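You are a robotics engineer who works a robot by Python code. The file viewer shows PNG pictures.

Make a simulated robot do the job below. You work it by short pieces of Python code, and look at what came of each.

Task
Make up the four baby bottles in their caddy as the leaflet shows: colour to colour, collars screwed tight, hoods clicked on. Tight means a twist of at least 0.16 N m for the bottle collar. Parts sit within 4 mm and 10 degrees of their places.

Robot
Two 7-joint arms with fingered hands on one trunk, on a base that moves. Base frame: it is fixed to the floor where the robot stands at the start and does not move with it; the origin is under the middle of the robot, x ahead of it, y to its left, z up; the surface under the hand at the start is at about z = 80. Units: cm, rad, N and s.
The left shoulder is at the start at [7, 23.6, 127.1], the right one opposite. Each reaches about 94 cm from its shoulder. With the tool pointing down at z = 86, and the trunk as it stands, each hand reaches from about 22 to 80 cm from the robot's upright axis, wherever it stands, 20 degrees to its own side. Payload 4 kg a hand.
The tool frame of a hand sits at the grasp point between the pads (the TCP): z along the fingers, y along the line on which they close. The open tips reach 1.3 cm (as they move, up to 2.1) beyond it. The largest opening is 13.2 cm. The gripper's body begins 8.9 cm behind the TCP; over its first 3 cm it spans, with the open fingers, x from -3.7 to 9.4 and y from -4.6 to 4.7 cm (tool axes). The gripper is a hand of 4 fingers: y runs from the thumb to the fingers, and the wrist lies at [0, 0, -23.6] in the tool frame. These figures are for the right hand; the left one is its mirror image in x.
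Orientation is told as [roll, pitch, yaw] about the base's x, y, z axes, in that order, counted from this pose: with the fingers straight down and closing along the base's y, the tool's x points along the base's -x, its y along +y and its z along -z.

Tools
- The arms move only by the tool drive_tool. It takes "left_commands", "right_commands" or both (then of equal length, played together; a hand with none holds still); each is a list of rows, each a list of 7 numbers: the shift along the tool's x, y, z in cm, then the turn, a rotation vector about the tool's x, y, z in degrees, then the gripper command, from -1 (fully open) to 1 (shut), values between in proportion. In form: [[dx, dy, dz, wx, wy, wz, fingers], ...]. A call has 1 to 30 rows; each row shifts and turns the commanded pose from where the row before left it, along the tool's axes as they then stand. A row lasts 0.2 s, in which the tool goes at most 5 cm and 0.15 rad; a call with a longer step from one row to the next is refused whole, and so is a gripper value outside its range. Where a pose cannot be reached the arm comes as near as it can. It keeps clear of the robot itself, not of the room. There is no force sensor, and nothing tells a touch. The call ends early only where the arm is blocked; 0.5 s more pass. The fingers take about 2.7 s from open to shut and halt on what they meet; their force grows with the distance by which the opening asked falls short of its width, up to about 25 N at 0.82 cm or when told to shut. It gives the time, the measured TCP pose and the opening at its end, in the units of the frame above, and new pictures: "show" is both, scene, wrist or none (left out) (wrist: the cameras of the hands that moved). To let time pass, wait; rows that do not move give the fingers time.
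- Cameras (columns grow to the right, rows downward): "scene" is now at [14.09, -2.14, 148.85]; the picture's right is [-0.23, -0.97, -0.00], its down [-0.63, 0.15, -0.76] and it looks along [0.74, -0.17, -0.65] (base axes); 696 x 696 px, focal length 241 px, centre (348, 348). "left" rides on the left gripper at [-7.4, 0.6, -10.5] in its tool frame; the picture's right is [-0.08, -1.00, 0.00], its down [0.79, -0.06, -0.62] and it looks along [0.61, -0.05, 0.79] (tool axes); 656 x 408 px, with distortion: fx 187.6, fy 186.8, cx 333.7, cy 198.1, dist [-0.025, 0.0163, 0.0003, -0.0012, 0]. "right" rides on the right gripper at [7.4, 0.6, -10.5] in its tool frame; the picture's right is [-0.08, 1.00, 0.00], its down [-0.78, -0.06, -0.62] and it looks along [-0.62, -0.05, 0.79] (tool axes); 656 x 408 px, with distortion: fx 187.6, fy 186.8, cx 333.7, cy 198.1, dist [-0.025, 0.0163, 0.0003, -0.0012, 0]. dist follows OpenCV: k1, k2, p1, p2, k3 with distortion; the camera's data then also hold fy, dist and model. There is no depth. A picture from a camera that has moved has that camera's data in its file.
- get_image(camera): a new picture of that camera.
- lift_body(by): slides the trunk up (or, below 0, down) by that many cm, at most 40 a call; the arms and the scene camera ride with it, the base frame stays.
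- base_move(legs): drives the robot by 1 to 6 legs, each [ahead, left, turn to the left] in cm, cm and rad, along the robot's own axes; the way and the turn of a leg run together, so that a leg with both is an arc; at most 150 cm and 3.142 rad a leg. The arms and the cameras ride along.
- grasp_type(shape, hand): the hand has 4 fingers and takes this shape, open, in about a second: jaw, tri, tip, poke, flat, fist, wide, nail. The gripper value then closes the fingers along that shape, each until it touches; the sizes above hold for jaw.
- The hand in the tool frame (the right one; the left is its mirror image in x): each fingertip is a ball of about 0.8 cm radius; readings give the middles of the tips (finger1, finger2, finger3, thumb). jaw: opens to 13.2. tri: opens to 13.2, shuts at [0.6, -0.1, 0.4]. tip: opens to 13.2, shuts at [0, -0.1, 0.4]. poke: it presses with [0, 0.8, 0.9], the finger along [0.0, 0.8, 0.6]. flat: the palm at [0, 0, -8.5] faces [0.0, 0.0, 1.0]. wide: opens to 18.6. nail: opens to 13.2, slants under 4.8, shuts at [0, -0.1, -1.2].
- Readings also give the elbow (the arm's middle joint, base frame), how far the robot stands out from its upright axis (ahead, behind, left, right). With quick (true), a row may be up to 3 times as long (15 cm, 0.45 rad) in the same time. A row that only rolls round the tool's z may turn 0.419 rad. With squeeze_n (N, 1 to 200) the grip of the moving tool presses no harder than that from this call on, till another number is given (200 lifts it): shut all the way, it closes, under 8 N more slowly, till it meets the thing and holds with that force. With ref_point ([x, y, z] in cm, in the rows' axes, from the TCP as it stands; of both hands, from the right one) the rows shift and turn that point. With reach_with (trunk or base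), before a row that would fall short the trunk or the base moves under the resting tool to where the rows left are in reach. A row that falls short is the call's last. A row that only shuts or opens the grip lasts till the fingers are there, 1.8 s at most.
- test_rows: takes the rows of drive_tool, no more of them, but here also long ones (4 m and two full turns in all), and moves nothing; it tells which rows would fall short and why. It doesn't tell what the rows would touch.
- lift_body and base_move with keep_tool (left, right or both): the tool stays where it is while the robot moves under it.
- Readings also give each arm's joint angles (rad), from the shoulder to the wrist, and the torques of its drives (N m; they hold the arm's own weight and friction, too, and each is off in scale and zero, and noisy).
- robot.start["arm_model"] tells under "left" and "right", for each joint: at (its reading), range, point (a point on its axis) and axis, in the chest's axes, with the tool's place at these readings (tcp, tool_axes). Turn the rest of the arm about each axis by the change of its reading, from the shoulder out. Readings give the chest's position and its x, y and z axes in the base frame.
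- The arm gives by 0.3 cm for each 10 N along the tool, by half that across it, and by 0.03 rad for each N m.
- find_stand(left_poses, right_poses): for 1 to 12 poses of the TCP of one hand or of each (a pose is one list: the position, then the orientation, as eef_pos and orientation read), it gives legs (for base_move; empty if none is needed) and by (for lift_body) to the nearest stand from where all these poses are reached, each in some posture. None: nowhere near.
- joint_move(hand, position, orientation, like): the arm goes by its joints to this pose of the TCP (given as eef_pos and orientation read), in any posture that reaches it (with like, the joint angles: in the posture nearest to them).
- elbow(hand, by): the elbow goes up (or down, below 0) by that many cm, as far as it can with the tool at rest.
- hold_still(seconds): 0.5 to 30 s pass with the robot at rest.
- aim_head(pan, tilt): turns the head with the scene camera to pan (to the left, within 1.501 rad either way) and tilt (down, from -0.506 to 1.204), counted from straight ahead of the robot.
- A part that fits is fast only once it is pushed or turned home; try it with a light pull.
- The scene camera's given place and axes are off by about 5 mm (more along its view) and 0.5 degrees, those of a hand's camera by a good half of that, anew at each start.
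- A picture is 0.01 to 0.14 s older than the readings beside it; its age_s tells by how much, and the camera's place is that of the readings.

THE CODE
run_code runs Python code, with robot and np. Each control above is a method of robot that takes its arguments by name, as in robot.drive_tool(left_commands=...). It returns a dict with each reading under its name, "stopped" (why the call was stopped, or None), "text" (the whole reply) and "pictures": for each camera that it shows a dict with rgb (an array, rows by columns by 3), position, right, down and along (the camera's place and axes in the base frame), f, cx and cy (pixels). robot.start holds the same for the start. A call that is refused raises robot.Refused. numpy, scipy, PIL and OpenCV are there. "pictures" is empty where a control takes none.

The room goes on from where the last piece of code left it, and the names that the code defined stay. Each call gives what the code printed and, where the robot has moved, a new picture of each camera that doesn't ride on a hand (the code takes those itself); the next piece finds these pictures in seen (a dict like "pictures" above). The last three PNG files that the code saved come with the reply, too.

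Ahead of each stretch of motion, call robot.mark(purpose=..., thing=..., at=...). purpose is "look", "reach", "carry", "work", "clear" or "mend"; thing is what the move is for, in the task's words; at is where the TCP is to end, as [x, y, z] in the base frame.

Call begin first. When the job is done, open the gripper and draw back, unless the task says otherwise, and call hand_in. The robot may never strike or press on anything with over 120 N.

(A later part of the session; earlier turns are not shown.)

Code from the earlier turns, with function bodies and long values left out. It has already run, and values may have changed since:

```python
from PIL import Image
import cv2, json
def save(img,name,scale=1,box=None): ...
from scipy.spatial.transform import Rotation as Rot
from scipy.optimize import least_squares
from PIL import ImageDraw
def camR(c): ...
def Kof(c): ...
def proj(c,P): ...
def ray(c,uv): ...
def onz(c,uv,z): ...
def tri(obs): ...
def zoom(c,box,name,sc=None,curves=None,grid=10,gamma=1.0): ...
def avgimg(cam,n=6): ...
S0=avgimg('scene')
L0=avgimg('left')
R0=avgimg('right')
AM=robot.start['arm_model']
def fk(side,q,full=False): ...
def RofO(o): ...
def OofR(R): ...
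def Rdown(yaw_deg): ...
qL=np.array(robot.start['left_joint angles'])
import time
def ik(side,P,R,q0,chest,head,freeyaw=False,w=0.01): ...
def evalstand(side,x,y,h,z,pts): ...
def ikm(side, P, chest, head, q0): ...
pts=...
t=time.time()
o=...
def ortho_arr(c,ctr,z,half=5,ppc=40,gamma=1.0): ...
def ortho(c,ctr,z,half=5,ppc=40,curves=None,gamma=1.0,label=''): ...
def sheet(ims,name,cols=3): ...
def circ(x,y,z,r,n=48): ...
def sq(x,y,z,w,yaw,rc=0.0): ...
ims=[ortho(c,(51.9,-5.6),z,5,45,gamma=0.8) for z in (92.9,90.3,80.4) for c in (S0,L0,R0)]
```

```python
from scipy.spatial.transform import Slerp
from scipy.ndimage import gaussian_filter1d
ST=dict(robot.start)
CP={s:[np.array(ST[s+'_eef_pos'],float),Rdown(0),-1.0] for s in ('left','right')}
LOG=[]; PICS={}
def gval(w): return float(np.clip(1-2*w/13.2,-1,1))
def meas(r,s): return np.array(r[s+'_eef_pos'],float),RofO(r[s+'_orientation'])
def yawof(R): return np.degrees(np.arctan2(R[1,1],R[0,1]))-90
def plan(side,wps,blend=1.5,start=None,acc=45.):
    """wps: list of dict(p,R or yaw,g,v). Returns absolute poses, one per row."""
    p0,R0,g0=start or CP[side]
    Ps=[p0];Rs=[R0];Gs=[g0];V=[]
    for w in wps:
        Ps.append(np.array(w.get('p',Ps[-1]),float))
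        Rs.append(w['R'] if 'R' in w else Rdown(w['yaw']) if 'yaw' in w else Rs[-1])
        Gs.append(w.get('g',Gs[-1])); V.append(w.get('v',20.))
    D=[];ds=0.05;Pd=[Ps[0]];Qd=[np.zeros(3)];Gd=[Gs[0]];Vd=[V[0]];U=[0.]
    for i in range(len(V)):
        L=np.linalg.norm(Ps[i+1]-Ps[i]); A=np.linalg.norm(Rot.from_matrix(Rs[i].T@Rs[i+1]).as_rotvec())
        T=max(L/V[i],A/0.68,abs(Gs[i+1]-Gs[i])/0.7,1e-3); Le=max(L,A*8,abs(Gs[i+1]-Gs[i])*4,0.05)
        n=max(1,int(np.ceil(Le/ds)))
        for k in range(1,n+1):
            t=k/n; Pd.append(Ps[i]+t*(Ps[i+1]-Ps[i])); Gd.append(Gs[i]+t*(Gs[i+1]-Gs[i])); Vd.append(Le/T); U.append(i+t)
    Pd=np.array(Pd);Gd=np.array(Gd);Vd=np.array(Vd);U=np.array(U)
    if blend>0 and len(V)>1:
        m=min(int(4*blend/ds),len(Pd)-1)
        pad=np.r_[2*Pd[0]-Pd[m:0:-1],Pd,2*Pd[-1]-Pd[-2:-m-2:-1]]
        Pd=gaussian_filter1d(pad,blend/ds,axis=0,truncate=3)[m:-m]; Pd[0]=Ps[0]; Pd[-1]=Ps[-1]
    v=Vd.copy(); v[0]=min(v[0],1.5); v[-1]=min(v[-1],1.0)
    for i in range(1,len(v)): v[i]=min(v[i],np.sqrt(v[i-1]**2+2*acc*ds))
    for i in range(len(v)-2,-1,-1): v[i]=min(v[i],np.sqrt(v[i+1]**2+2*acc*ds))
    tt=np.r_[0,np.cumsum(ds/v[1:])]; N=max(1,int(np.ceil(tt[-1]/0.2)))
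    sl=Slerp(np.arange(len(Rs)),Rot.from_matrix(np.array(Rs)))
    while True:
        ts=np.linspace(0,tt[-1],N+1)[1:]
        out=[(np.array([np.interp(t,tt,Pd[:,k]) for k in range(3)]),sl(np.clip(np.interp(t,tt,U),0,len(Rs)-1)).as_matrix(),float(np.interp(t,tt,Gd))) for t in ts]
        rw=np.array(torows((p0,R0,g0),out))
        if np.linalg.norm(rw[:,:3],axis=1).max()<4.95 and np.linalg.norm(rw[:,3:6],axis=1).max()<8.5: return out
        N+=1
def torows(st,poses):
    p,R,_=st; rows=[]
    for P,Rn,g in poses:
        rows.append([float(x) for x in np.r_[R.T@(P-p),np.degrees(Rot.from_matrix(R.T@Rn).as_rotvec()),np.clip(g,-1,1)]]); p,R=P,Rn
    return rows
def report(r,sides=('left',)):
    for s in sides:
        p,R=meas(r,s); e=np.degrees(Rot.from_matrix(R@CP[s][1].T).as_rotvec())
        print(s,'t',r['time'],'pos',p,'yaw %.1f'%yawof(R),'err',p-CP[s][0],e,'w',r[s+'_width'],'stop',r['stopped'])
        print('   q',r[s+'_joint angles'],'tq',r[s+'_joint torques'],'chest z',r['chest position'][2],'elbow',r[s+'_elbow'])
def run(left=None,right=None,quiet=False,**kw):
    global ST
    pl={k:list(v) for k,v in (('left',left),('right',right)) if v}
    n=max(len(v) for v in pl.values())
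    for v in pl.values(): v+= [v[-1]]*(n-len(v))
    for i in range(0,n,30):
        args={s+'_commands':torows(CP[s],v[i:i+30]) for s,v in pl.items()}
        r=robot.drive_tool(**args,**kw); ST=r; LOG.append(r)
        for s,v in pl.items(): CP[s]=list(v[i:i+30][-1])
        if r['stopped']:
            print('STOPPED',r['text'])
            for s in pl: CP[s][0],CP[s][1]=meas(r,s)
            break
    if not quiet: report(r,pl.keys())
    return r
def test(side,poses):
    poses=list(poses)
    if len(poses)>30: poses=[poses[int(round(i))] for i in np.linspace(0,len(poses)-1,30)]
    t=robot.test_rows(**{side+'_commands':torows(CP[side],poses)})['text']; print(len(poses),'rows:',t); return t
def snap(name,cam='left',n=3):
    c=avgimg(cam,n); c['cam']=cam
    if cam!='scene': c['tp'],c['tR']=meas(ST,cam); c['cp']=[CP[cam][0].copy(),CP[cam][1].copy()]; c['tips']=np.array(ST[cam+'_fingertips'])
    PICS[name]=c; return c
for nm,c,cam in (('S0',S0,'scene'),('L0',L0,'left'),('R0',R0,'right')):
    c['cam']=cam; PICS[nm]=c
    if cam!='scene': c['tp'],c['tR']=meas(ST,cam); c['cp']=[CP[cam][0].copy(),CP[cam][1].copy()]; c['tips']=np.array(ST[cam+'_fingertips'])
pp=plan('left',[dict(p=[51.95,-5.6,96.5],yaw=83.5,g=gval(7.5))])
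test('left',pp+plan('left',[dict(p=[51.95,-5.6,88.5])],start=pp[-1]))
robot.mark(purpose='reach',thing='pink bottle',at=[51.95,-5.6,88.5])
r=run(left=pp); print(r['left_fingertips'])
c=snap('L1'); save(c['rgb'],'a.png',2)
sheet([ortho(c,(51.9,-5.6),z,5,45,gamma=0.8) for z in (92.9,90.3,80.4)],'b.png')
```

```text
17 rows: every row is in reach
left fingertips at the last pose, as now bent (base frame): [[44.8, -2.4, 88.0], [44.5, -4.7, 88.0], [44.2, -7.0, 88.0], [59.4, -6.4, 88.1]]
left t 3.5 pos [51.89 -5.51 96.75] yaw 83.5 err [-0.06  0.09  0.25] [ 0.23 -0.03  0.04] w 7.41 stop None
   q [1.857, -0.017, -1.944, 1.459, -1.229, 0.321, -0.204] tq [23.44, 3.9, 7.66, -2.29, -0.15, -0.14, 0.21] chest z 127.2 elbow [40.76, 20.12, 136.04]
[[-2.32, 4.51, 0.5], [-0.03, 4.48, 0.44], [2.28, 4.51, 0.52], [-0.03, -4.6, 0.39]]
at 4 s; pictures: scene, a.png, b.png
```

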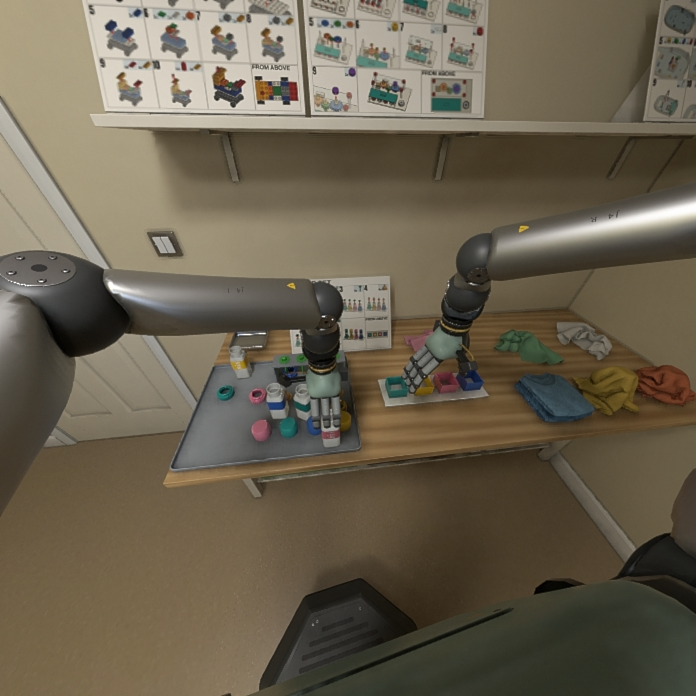

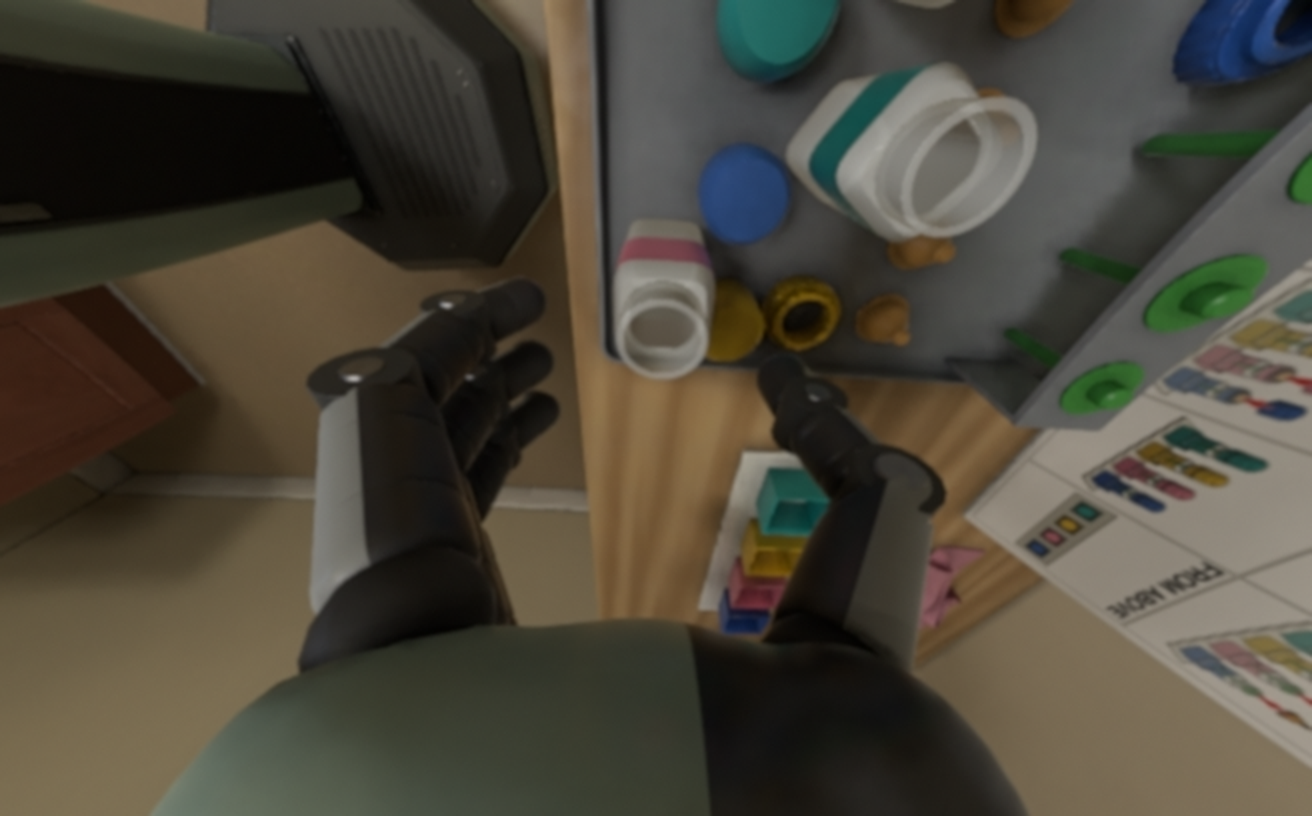

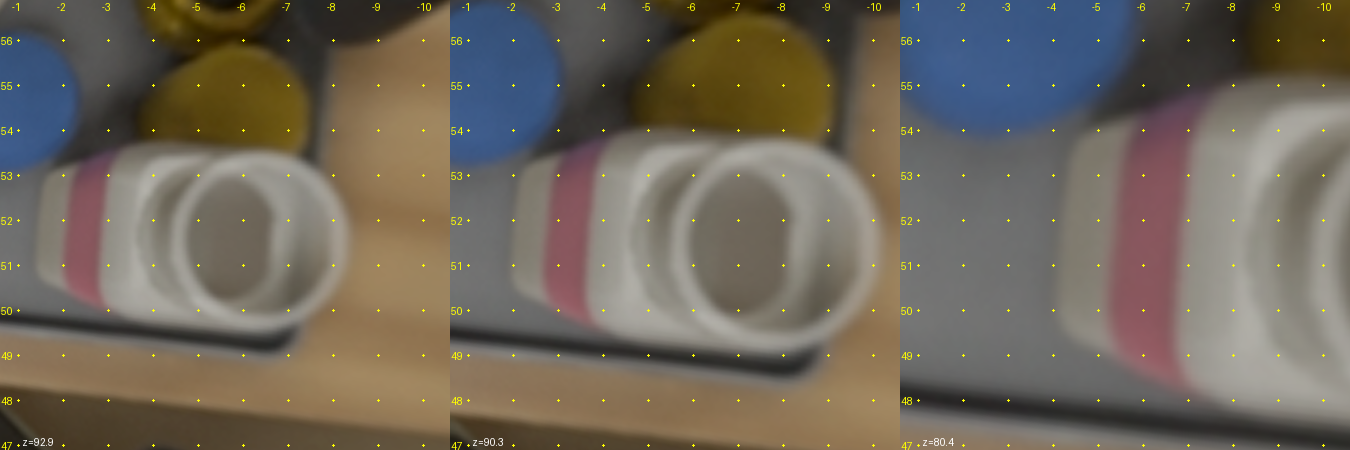

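```python
def sphere_outline(c,C,r,n=40):
    d=C-c['position']; D=np.linalg.norm(d); d/=D; u=np.cross(d,[0.3,0.2,1]); u/=np.linalg.norm(u); v=np.cross(d,u)
    a=np.linspace(0,2*np.pi,n+1); rr=r*np.sqrt(1-(r/D)**2)
    return C-d*r*r/D+rr*(np.cos(a)[:,None]*u+np.sin(a)[:,None]*v)
def tipsw(c): return c['tp']+c['tips']@c['tR'].T
c=PICS['L1']; zoom(c,(200,120,440,240),'a.png',curves=[sphere_outline(c,t,0.8) for t in tipsw(c)],gamma=0.6)
c=PICS['L0']; zoom(c,(170,110,480,230),'b.png',curves=[sphere_outline(c,t,0.8) for t in tipsw(c)],gamma=0.6)
c=PICS['R0']; zoom(c,(190,110,500,230),'c.png',curves=[sphere_outline(c,t,0.8) for t in tipsw(c)],gamma=0.6)
S1=snap('S1','scene')
for n in ('L0','L1','R0'):
    c=PICS[n]; print(c['tR'].T@(c['position']-c['tp']), np.round(camR(c)@c['tR'],4).tolist())
```

```text
[ -7.28   0.57 -10.49] [[-0.0783, -0.9969, -0.001], [0.786, -0.0611, -0.6152], [0.6132, -0.0489, 0.7884]]
[ -7.2    0.62 -10.38] [[-0.0782, -0.9969, -0.0005], [0.7846, -0.0613, -0.6169], [0.615, -0.0487, 0.787]]
[  7.41   0.68 -10.57] [[-0.0757, 0.9971, 0.0019], [-0.7839, -0.0583, -0.6182], [-0.6163, -0.0483, 0.786]]
at 4 s; pictures: a.png, b.png, c.png
```

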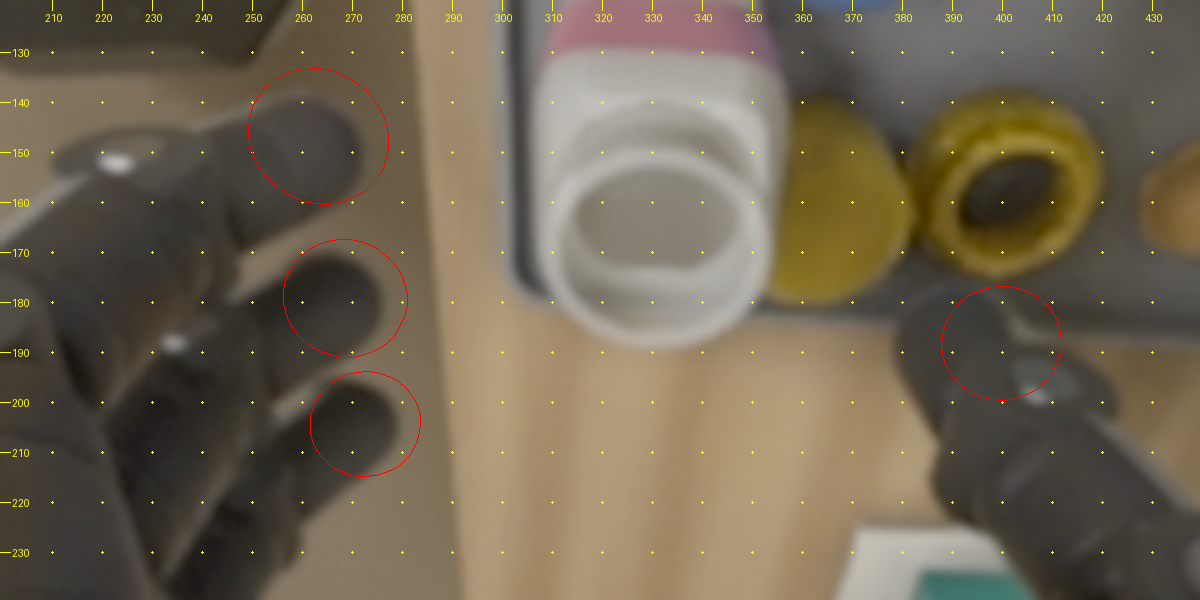

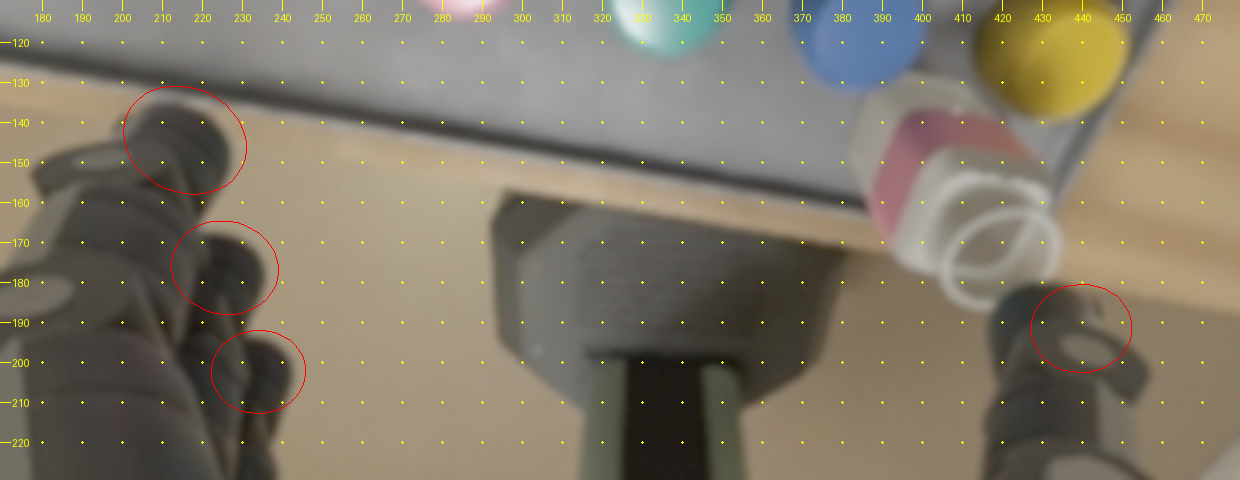

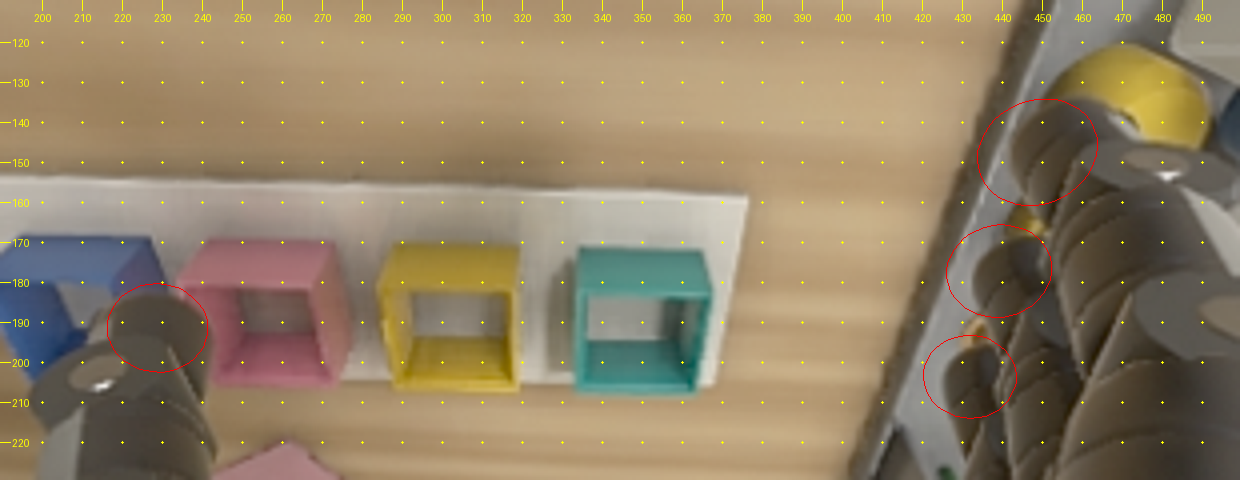

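```python
L1=PICS['L1']
sheet([ortho(c,(62,-9.9),82.8,4,50,gamma=0.7,label=n) for n,c in (('S1',S1),('L0',L0),('L1',L1))]+
      [ortho(c,(57,-1.7),84.6,4,50,gamma=0.7,label=n) for n,c in (('S0',S0),('L0',L0),('L1',L1))]+
      [ortho(c,(62.6,0.5),92.9,4,50,gamma=0.9,label=n) for n,c in (('S0',S0),('L0',L0),('L1',L1))],'a.png')
zoom(L1,(335,215,420,320),'b.png',gamma=0.7)
zoom(S1,(215,330,320,410),'c.png',gamma=0.7)
```

```text
at 4 s; pictures: a.png, b.png, c.png
```

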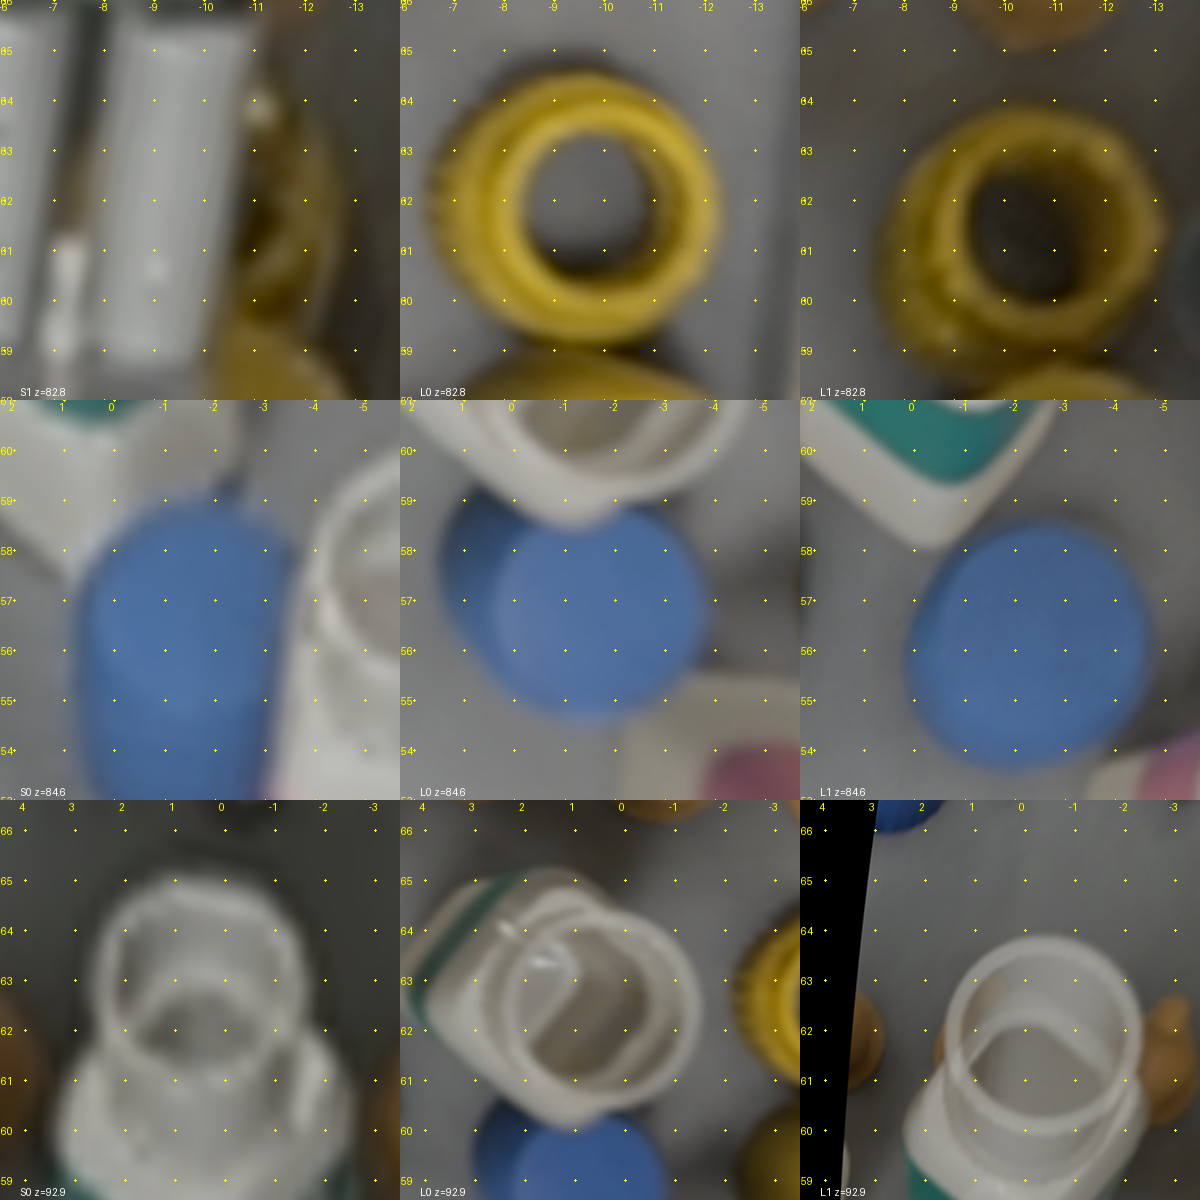

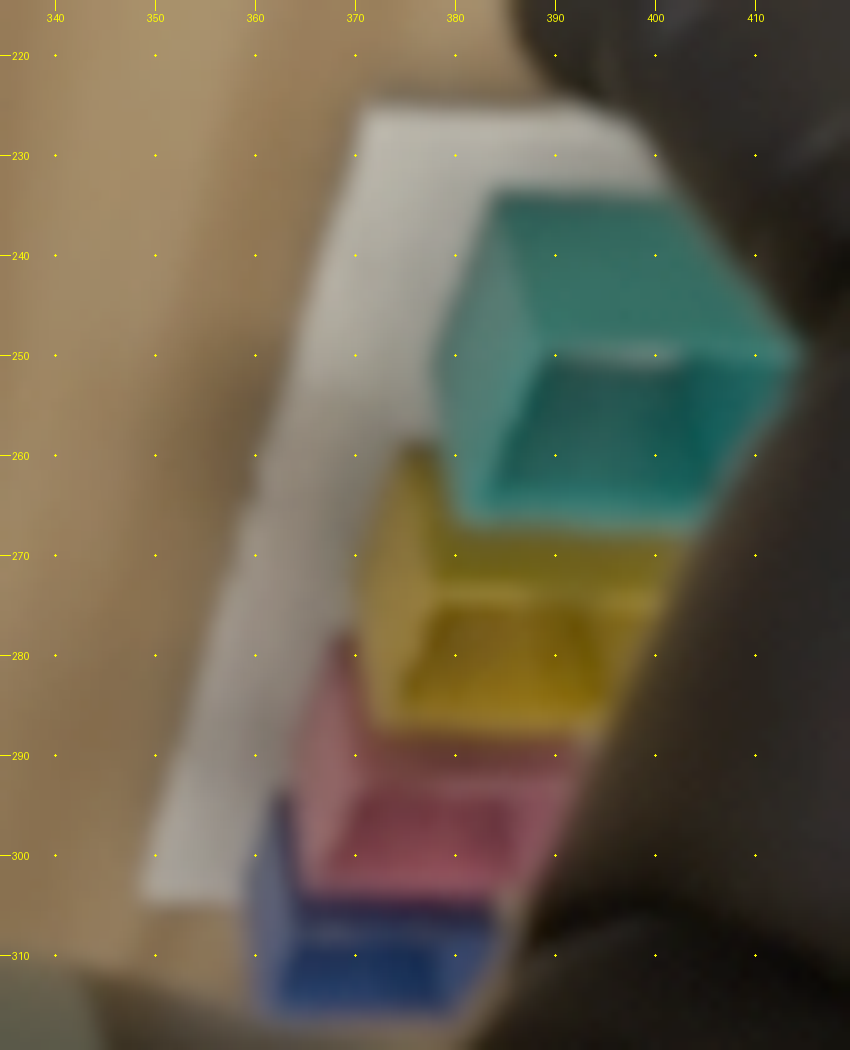

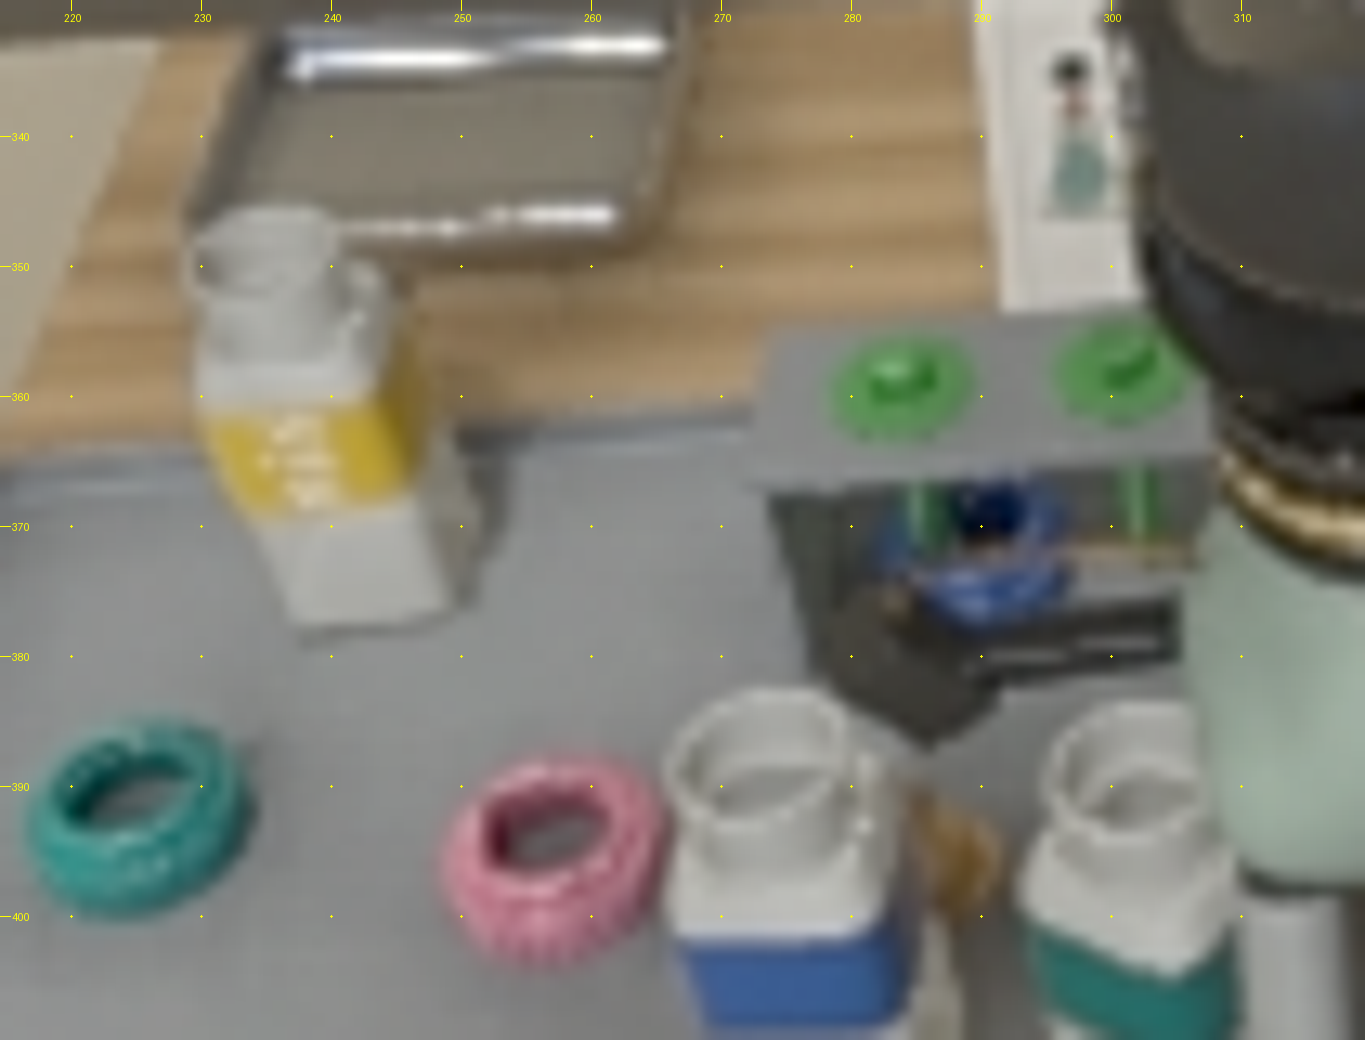

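```python
zoom(L1,(460,0,656,230),'a.png',gamma=0.7)
zoom(S0,(265,345,352,385),'b.png',gamma=0.7)
```

```text
at 4 s; pictures: a.png, b.png
```

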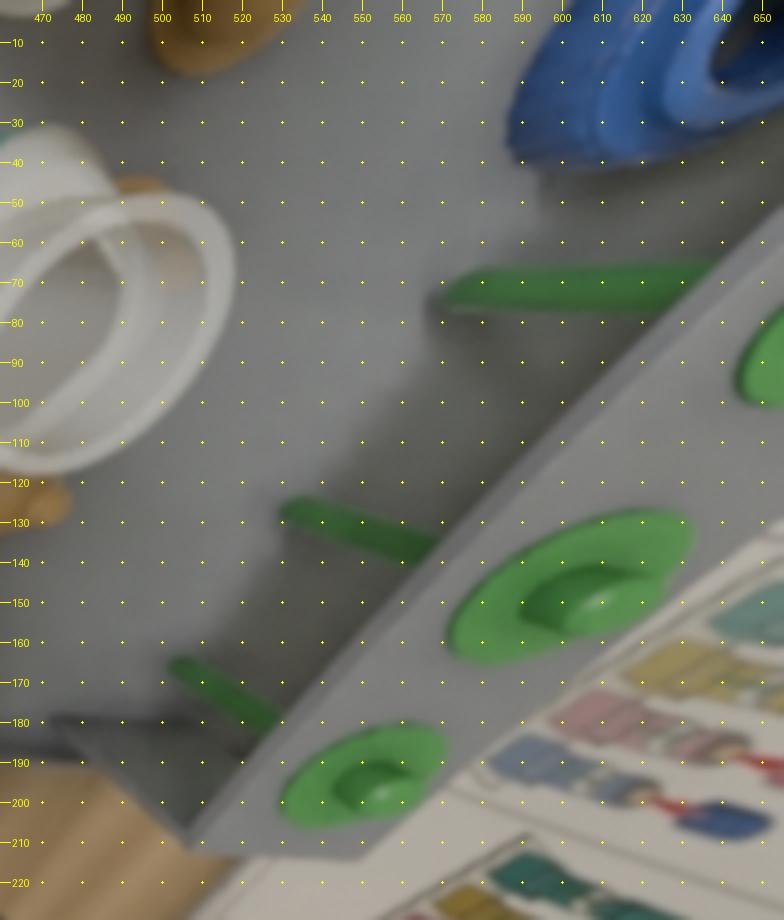

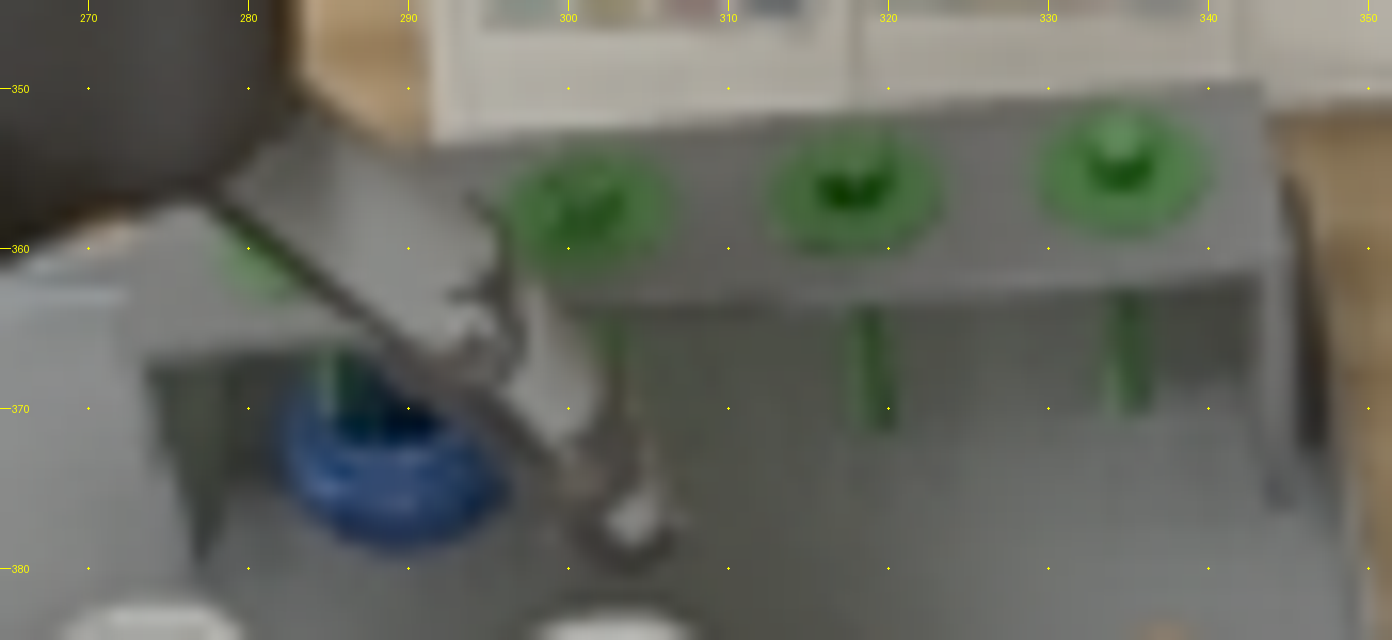

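```python
from scipy.ndimage import map_coordinates
def samp(c,P):
    uv=proj(c,P.reshape(-1,3)); 
    if 'lab' not in c: c['lab']=cv2.cvtColor(c['rgb'].astype(np.float32)/255,cv2.COLOR_RGB2Lab)
    out=np.stack([map_coordinates(c['lab'][:,:,k],[uv[:,1],uv[:,0]],order=3,prefilter=False,cval=np.nan) for k in range(3)],1)
    return out.reshape(P.shape[:-1]+(3,))
def fitc(c,x,y,z,r,mode='edge',w=0.3,arc=(0,360),wt=(1,1,1),fixr=False,n=72,sign=None):
    """mode edge: strongest colour change; ridge: bright ring. sign: Lab direction of the outward change"""
    a=np.radians(np.linspace(arc[0],arc[1],n,endpoint=False))
    for it in range(3):
        rr=r+np.linspace(-w-0.2,w+0.2,61); dr=rr[1]-rr[0]
        P=np.stack([x+np.cos(a)[:,None]*rr,y+np.sin(a)[:,None]*rr,np.full((n,61),z)],2)
        I=samp(c,P)*np.array(wt)
        if mode=='ridge':
            G=-gaussian_filter1d(I[:,:,0],0.09/dr,axis=1,order=2,mode='nearest')
        else:
            g=gaussian_filter1d(I,0.04/dr,axis=1,order=1,mode='nearest'); G=np.linalg.norm(g,axis=2) if sign is None else g@np.array(sign,float)
        G=np.nan_to_num(G); G[:,np.abs(rr-r)>w]=0
        k=G.argmax(1); s=G.max(1); ok=s>0.25*np.median(s)
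        px=x+np.cos(a)*rr[k]; py=y+np.sin(a)*rr[k]
        f=lambda v:(np.hypot(px-v[0],py-v[1])-(r if fixr else v[2]))[ok]
        so=least_squares(f,[x,y,r],loss='cauchy',f_scale=0.04); x,y=so.x[:2]; r=r if fixr else so.x[2]; w=max(0.12,w*0.6)
    return np.array([x,y,z,r]),np.median(np.abs(so.fun))
OBS=[]   # (picture, feature, uv, sigma)
def addc(pn,ft,x,y,z,r,sig=0.4,show=None,half=3.2,cam=None,**kw):
    c=cam or PICS[pn]; v,e=fitc(c,x,y,z,r,**kw); print(pn,ft,v,'%.3f'%e)
    if ft:
        OBS[:]=[o for o in OBS if (o[0],o[1])!=(pn,ft)]; OBS.append((pn,ft,proj(c,v[:3])[0],sig))
    if show is not None: show.append(ortho(c,v[:2],z,half,int(150/half),curves=[circ(*v)],gamma=0.8,label=pn+' '+str(ft)))
    return v
sh=[]
for pn,x,y in (('S0',52.05,-5.75),('L0',51.95,-5.55),('L1',51.55,-6.4),('R0',52,-5.55)): addc(pn,'pink mouth0',x,y,92.9,1.85,show=sh,mode='ridge')
for pn,x,y in (('S0',63.05,0.35),('L0',62.45,0.4),('L1',61.9,-0.4),('R0',62.6,0.5)): addc(pn,'teal mouth0',x,y,92.9,1.85,show=sh,mode='ridge')
for pn,x,y in (('S0',65.1,8.9),('L0',64.6,8.6),('R0',64.8,8.7)): addc(pn,'blue mouth0',x,y,92.9,1.85,show=sh,mode='ridge')
for pn,x,y in (('S0',62.4,-10),('L0',61.85,-9.9),('L1',61.4,-10.85)): addc(pn,'ycollar0',x,y,82.8,1.6,show=sh,sign=(1,0,1))
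sheet(sh,'a.png',4)
```

```text
S0 pink mouth0 [51.93 -5.77 92.9   1.89] 0.027
L0 pink mouth0 [51.98 -5.55 92.9   1.81] 0.010
L1 pink mouth0 [51.55 -6.37 92.9   1.81] 0.011
R0 pink mouth0 [52.01 -5.52 92.9   1.89] 0.021
S0 teal mouth0 [62.88  0.54 92.9   1.89] 0.035
L0 teal mouth0 [62.41  0.47 92.9   1.83] 0.011
L1 teal mouth0 [61.9  -0.37 92.9   1.83] 0.010
R0 teal mouth0 [62.7   0.65 92.9   1.88] 0.023
S0 blue mouth0 [65.25  9.   92.9   1.89] 0.028
L0 blue mouth0 [64.65  8.58 92.9   1.82] 0.021
R0 blue mouth0 [64.96  8.98 92.9   1.88] 0.022
S0 ycollar0 [ 61.98 -10.08  82.8    1.41] 0.028
L0 ycollar0 [61.83 -9.97 82.8   1.65] 0.019
L1 ycollar0 [ 61.46 -10.77  82.8    1.6 ] 0.021
at 4 s; pictures: a.png
```

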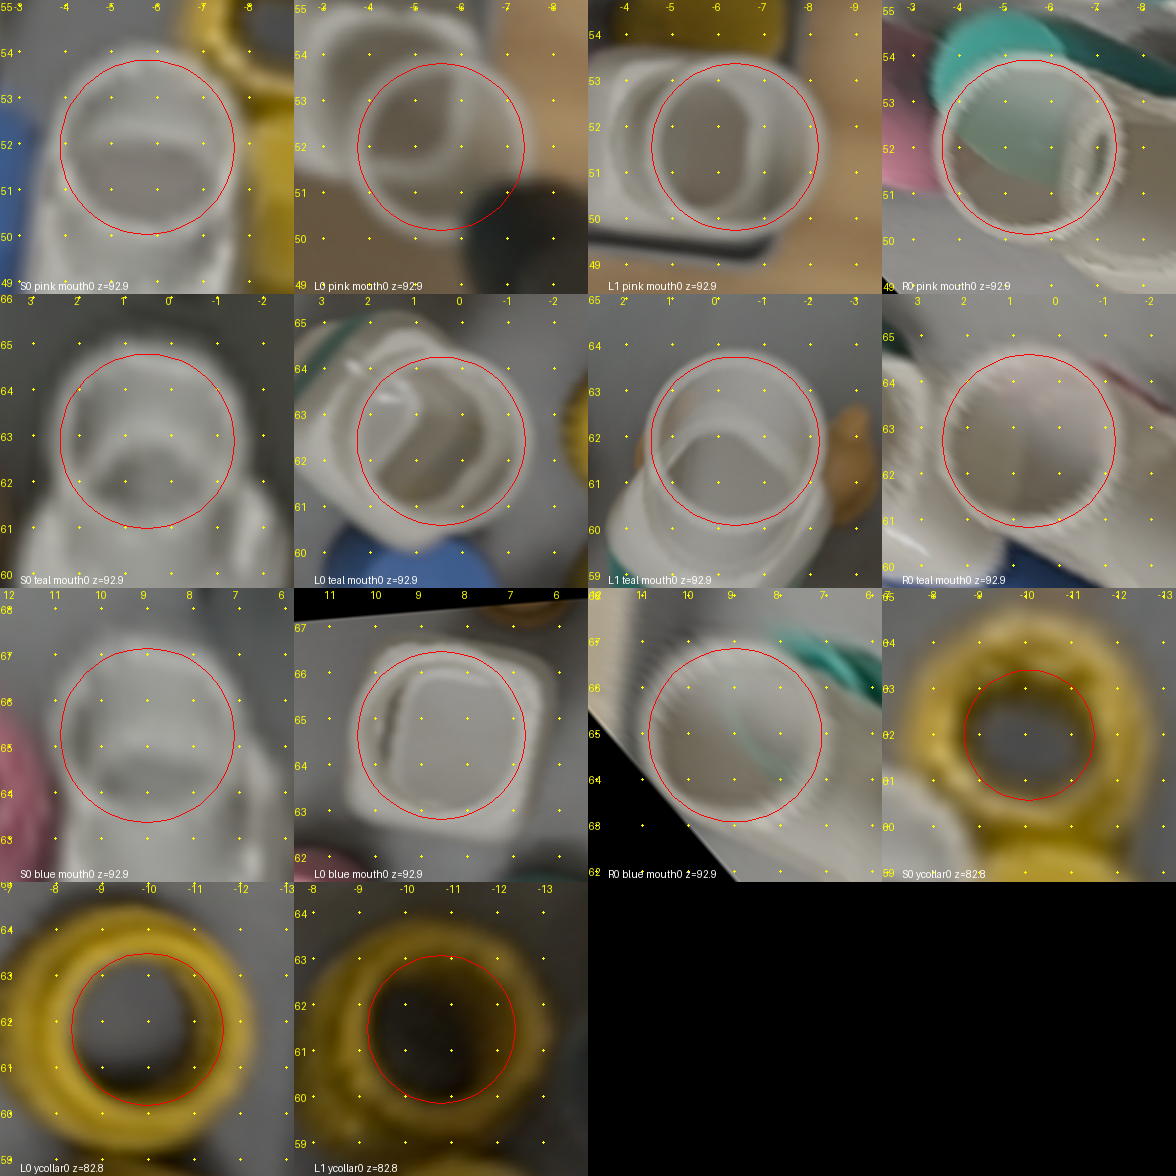

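```python
def addp(ft,sig=0.6,**k):
    for pn,uv in k.items():
        OBS[:]=[o for o in OBS if (o[0],o[1])!=(pn,ft)]; OBS.append((pn,ft,np.array(uv,float),sig))
OBS[:]=[o for o in OBS if (o[0],o[1])!=('S0','ycollar0')]
addp('plate NL',S0=(385.3,405.7),R0=(376.7,158.5),L0=(522,108),L1=(370.7,225))
addp('plate NR',S0=(488.5,395),R0=(179.3,153.6),L1=(348.3,304.7))
addp('plate FL',S0=(377.3,378.8),R0=(368.2,205.8))
addp('teal top FL',S0=(385.6,376.8),R0=(364,208.3),L0=(645,28),L1=(415.3,249),sig=0.8)
addp('teal top NR',S0=(407.4,388.3),R0=(333,182.5),L0=(622,102),L1=(380.3,267.3),sig=0.8)
addp('teal bot NL',S0=(388.6,397.3),R0=(365,171.7),L0=(551.5,91),L1=(383.7,233.3))
addp('blue top NR',S0=(483.8,381.6),R0=(182.3,179),L1=(360,316.7),sig=0.8)
addp('leaflet BR',S0=(391.5,348),R0=(325.5,251),L1=(482.5,258),sig=1.0)
addp('vent4',S0=(334.6,355.2),L1=(549.5,193.8),sig=0.8)
addp('vent3',S0=(318,356.5),L1=(600,146.8),sig=0.8)
addp('rack top FR',S0=(343.4,349.6),L1=(549.5,214.5),R0=(419.3,258.7),sig=0.8)
addp('teat4 tip',S0=(337.3,385.5),L0=(489,17),sig=1.0)
MOUNT={'left':(np.array([-7.35,0.6,-10.48]),None),'right':(np.array([7.35,0.6,-10.48]),None)}
def _m(r,d,a):
    U,_,Vt=np.linalg.svd(np.array([r,d,a])); return U@Vt
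MOUNT['left']=(MOUNT['left'][0],_m([-0.0778,-0.997,0],[0.785,-0.061,-0.616],[0.6145,-0.048,0.7875]))
MOUNT['right']=(MOUNT['right'][0],_m([-0.0778,0.997,0],[-0.785,-0.061,-0.616],[-0.6145,-0.048,0.7875]))
def nominal(c):
    p=np.array(c['position'],float); R=camR(c)
    if c['cam']!='scene':
        mp,mR=MOUNT[c['cam']]; p2=c['tp']+c['tR']@mp; R2=mR@c['tR'].T
        p=(p+p2)/2; U,_,Vt=np.linalg.svd(R+R2); R=U@Vt
    return p,R
CAL={k:np.zeros(6) for k in ('left','right','scene')}; PD={}
def mkcam(c,e,pd=np.zeros(6)):
    if 'nom' not in c: c['nom']=nominal(c)
    p,R=c['nom']; R2=Rot.from_rotvec(e[3:]+pd[3:]).as_matrix()@R
    d=dict(c); d['position']=p+R.T@e[:3]+pd[:3]; d['right'],d['down'],d['along']=R2; return d
def C(n): 
    c=PICS[n]
    if 'lab' not in c: c['lab']=cv2.cvtColor(c['rgb'].astype(np.float32)/255,cv2.COLOR_RGB2Lab)
    return mkcam(c,CAL[c['cam']],PD.get(n,np.zeros(6)))
SAMEZ=[['pink mouth0','teal mouth0','blue mouth0'],['plate NL','plate NR','plate FL','teal bot NL'],['teal top FL','teal top NR','blue top NR'],['vent3','vent4']]
PT={}; EXTRA=[]
def ba(verbose=True):
    from collections import Counter
    cnt=Counter(o[1] for o in OBS); ob=[o for o in OBS if cnt[o[1]]>1]
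    fts=sorted({o[1] for o in ob}); pns=sorted({o[0] for o in ob}); cams=['left','right','scene']
    x0=np.r_[np.concatenate([CAL[k] for k in cams]),np.concatenate([PD.get(n,np.zeros(6)) for n in pns]),np.concatenate([PT[f] if f in PT else tri([(C(o[0]),o[2]) for o in ob if o[1]==f])[0] for f in fts])]
    sc=np.r_[[.3]*3,[.005]*3,[.3]*3,[.005]*3,[.5,.5,.8],[.009]*3,np.tile([.05]*3+[.002]*3,len(pns))]
    byp={n:[o for o in ob if o[0]==n] for n in pns}; fi={f:i for i,f in enumerate(fts)}
    def res(x,det=False):
        P=x[len(sc):].reshape(-1,3); out=[]; dd={}
        for i,n in enumerate(pns):
            k=cams.index(PICS[n]['cam']); c=mkcam(PICS[n],x[6*k:6*k+6],x[18+6*i:24+6*i])
            e=proj(c,P[[fi[o[1]] for o in byp[n]]])-np.array([o[2] for o in byp[n]]); dd[n]=e
            e=e/np.array([o[3] for o in byp[n]])[:,None]
            out.append((e/np.sqrt(np.sqrt(1+(e**2).sum(1,keepdims=True)/4))).ravel())
        if det: return dd
        for g in SAMEZ:
            z=np.array([P[fi[f],2] for f in g if f in fi])
            if len(z)>1: out.append((z-z.mean())/0.03)
        for fn in EXTRA: out.append(np.atleast_1d(fn({f:P[i] for f,i in fi.items()},x)))
        return np.r_[np.concatenate(out),x[:len(sc)]/sc]
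    s=least_squares(res,x0,x_scale=np.r_[sc,np.full(3*len(fts),0.3)],max_nfev=15)
    cov=np.linalg.inv(s.jac.T@s.jac); sd=np.sqrt(np.diag(cov)); x=s.x
    for k,n in enumerate(cams): CAL[n]=x[6*k:6*k+6]; print(n,CAL[n][:3],np.degrees(CAL[n][3:]),'+-',sd[6*k:6*k+3],np.degrees(sd[6*k+3:6*k+6]))
    for i,n in enumerate(pns): PD[n]=x[18+6*i:24+6*i]
    for f,i in fi.items():
        PT[f]=x[len(sc)+3*i:len(sc)+3*i+3]
        if verbose: print('  ',f,PT[f],sd[len(sc)+3*i:len(sc)+3*i+3])
    dd=res(x,True)
    print({n:round(float(np.sqrt((e**2).mean())),2) for n,e in dd.items()})
    print('big',[(n,o[1],np.round(e,1).tolist()) for n in pns for o,e in zip(byp[n],dd[n]) if np.linalg.norm(e)>2.5*o[3]])
ba()
c=C('L1'); zoom(c,(200,120,440,240),'a.png',curves=[sphere_outline(c,t,0.8) for t in tipsw(c)],gamma=0.6)
```

```text
left [ 0.41  0.04 -0.39] [-0.02 -0.23 -0.04] +- [0.11 0.15 0.18] [0.15 0.19 0.2 ]
right [-0.24 -0.15  0.21] [ 0.17  0.05 -0.13] +- [0.24 0.2  0.2 ] [0.22 0.18 0.19]
scene [ 0.08 -0.04  0.94] [ 0.14 -0.26  0.15] +- [0.34 0.36 0.45] [0.28 0.26 0.24]
   blue mouth0 [64.91  8.14 92.95] [0.09 0.11 0.26]
   blue top NR [ 58.55 -61.59  85.01] [0.25 0.5  0.33]
   leaflet BR [ 88.02 -39.03  80.54] [0.53 0.42 0.52]
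   pink mouth0 [52.03 -6.23 92.96] [0.09 0.08 0.26]
   plate FL [ 71.29 -27.34  80.93] [0.24 0.23 0.35]
   plate NL [ 59.37 -26.01  80.92] [0.14 0.2  0.35]
   plate NR [ 55.39 -62.96  80.93] [0.24 0.49 0.35]
   rack top FR [ 81.69 -16.47  88.79] [0.29 0.18 0.34]
   teal bot NL [ 62.16 -28.4   80.94] [0.14 0.21 0.35]
   teal mouth0 [62.64 -0.1  92.95] [0.08 0.08 0.26]
   teal top FL [ 68.2  -28.84  85.  ] [0.16 0.22 0.33]
   teal top NR [ 61.45 -34.65  85.02] [0.16 0.26 0.33]
   teat4 tip [ 69.05 -11.72  83.97] [0.17 0.31 0.6 ]
   vent3 [80.12 -6.84 88.7 ] [0.67 0.23 0.54]
   vent4 [ 79.44 -12.92  88.7 ] [0.65 0.35 0.54]
   ycollar0 [ 62.09 -10.56  83.01] [0.1  0.13 0.38]
{'L0': 0.39, 'L1': 0.66, 'R0': 0.3, 'S0': 0.38}
big [('L1', 'teal top FL', [3.2, 0.4])]
at 4 s; pictures: a.png
```

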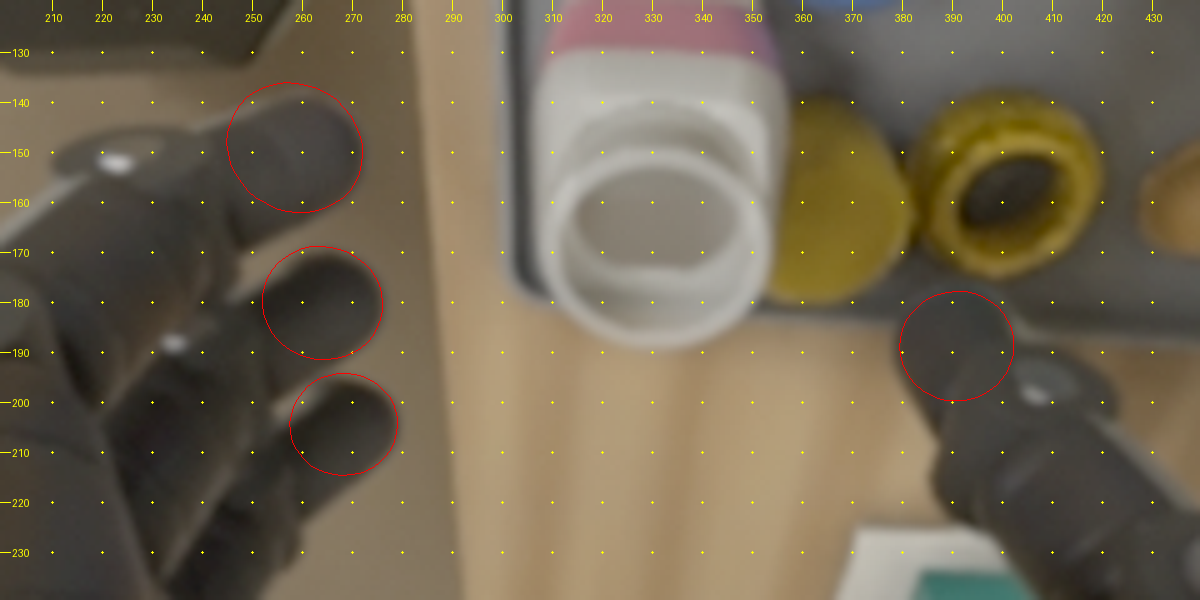

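```python
def hold(side,g,n=1):
    return [(CP[side][0].copy(),CP[side][1].copy(),g)]*n
robot.mark(purpose='reach',thing='pink bottle',at=[52.03,-6.23,88.6])
pp=plan('left',[dict(p=[52.05,-6.25,93.5],v=12),dict(p=[52.05,-6.25,88.5],v=10,g=gval(6.6))],blend=0.8)
r=run(left=pp)
r=run(left=hold('left',1.0),squeeze_n=12); print(r['left_fingertips'])
c=snap('L2'); save(c['rgb'],'a.png',2)
```

```text
left t 5.0 pos [51.82 -6.24 88.48] yaw 83.5 err [-0.23  0.01 -0.02] [ 0.23 -0.03  0.04] w 6.45 stop None
   q [1.735, -0.072, -2.042, 1.388, -1.124, 0.243, -0.208] tq [23.83, 3.13, 8.08, -1.89, -0.04, -0.22, 0.19] chest z 126.78 elbow [41.25, 18.19, 131.02]
left t 6.5 pos [51.83 -6.23 88.51] yaw 83.5 err [-0.22  0.02  0.01] [ 0.23 -0.03  0.04] w 4.34 stop None
   q [1.735, -0.072, -2.042, 1.388, -1.124, 0.241, -0.208] tq [23.24, 2.56, 7.63, -2.57, 0.03, -0.15, 0.15] chest z 126.78 elbow [41.25, 18.19, 131.02]
[[-2.31, 2.77, 0.49], [0.02, 3.01, 0.46], [2.24, 2.61, 0.48], [0.02, -3.27, 0.37]]
at 6 s; pictures: scene, a.png
```

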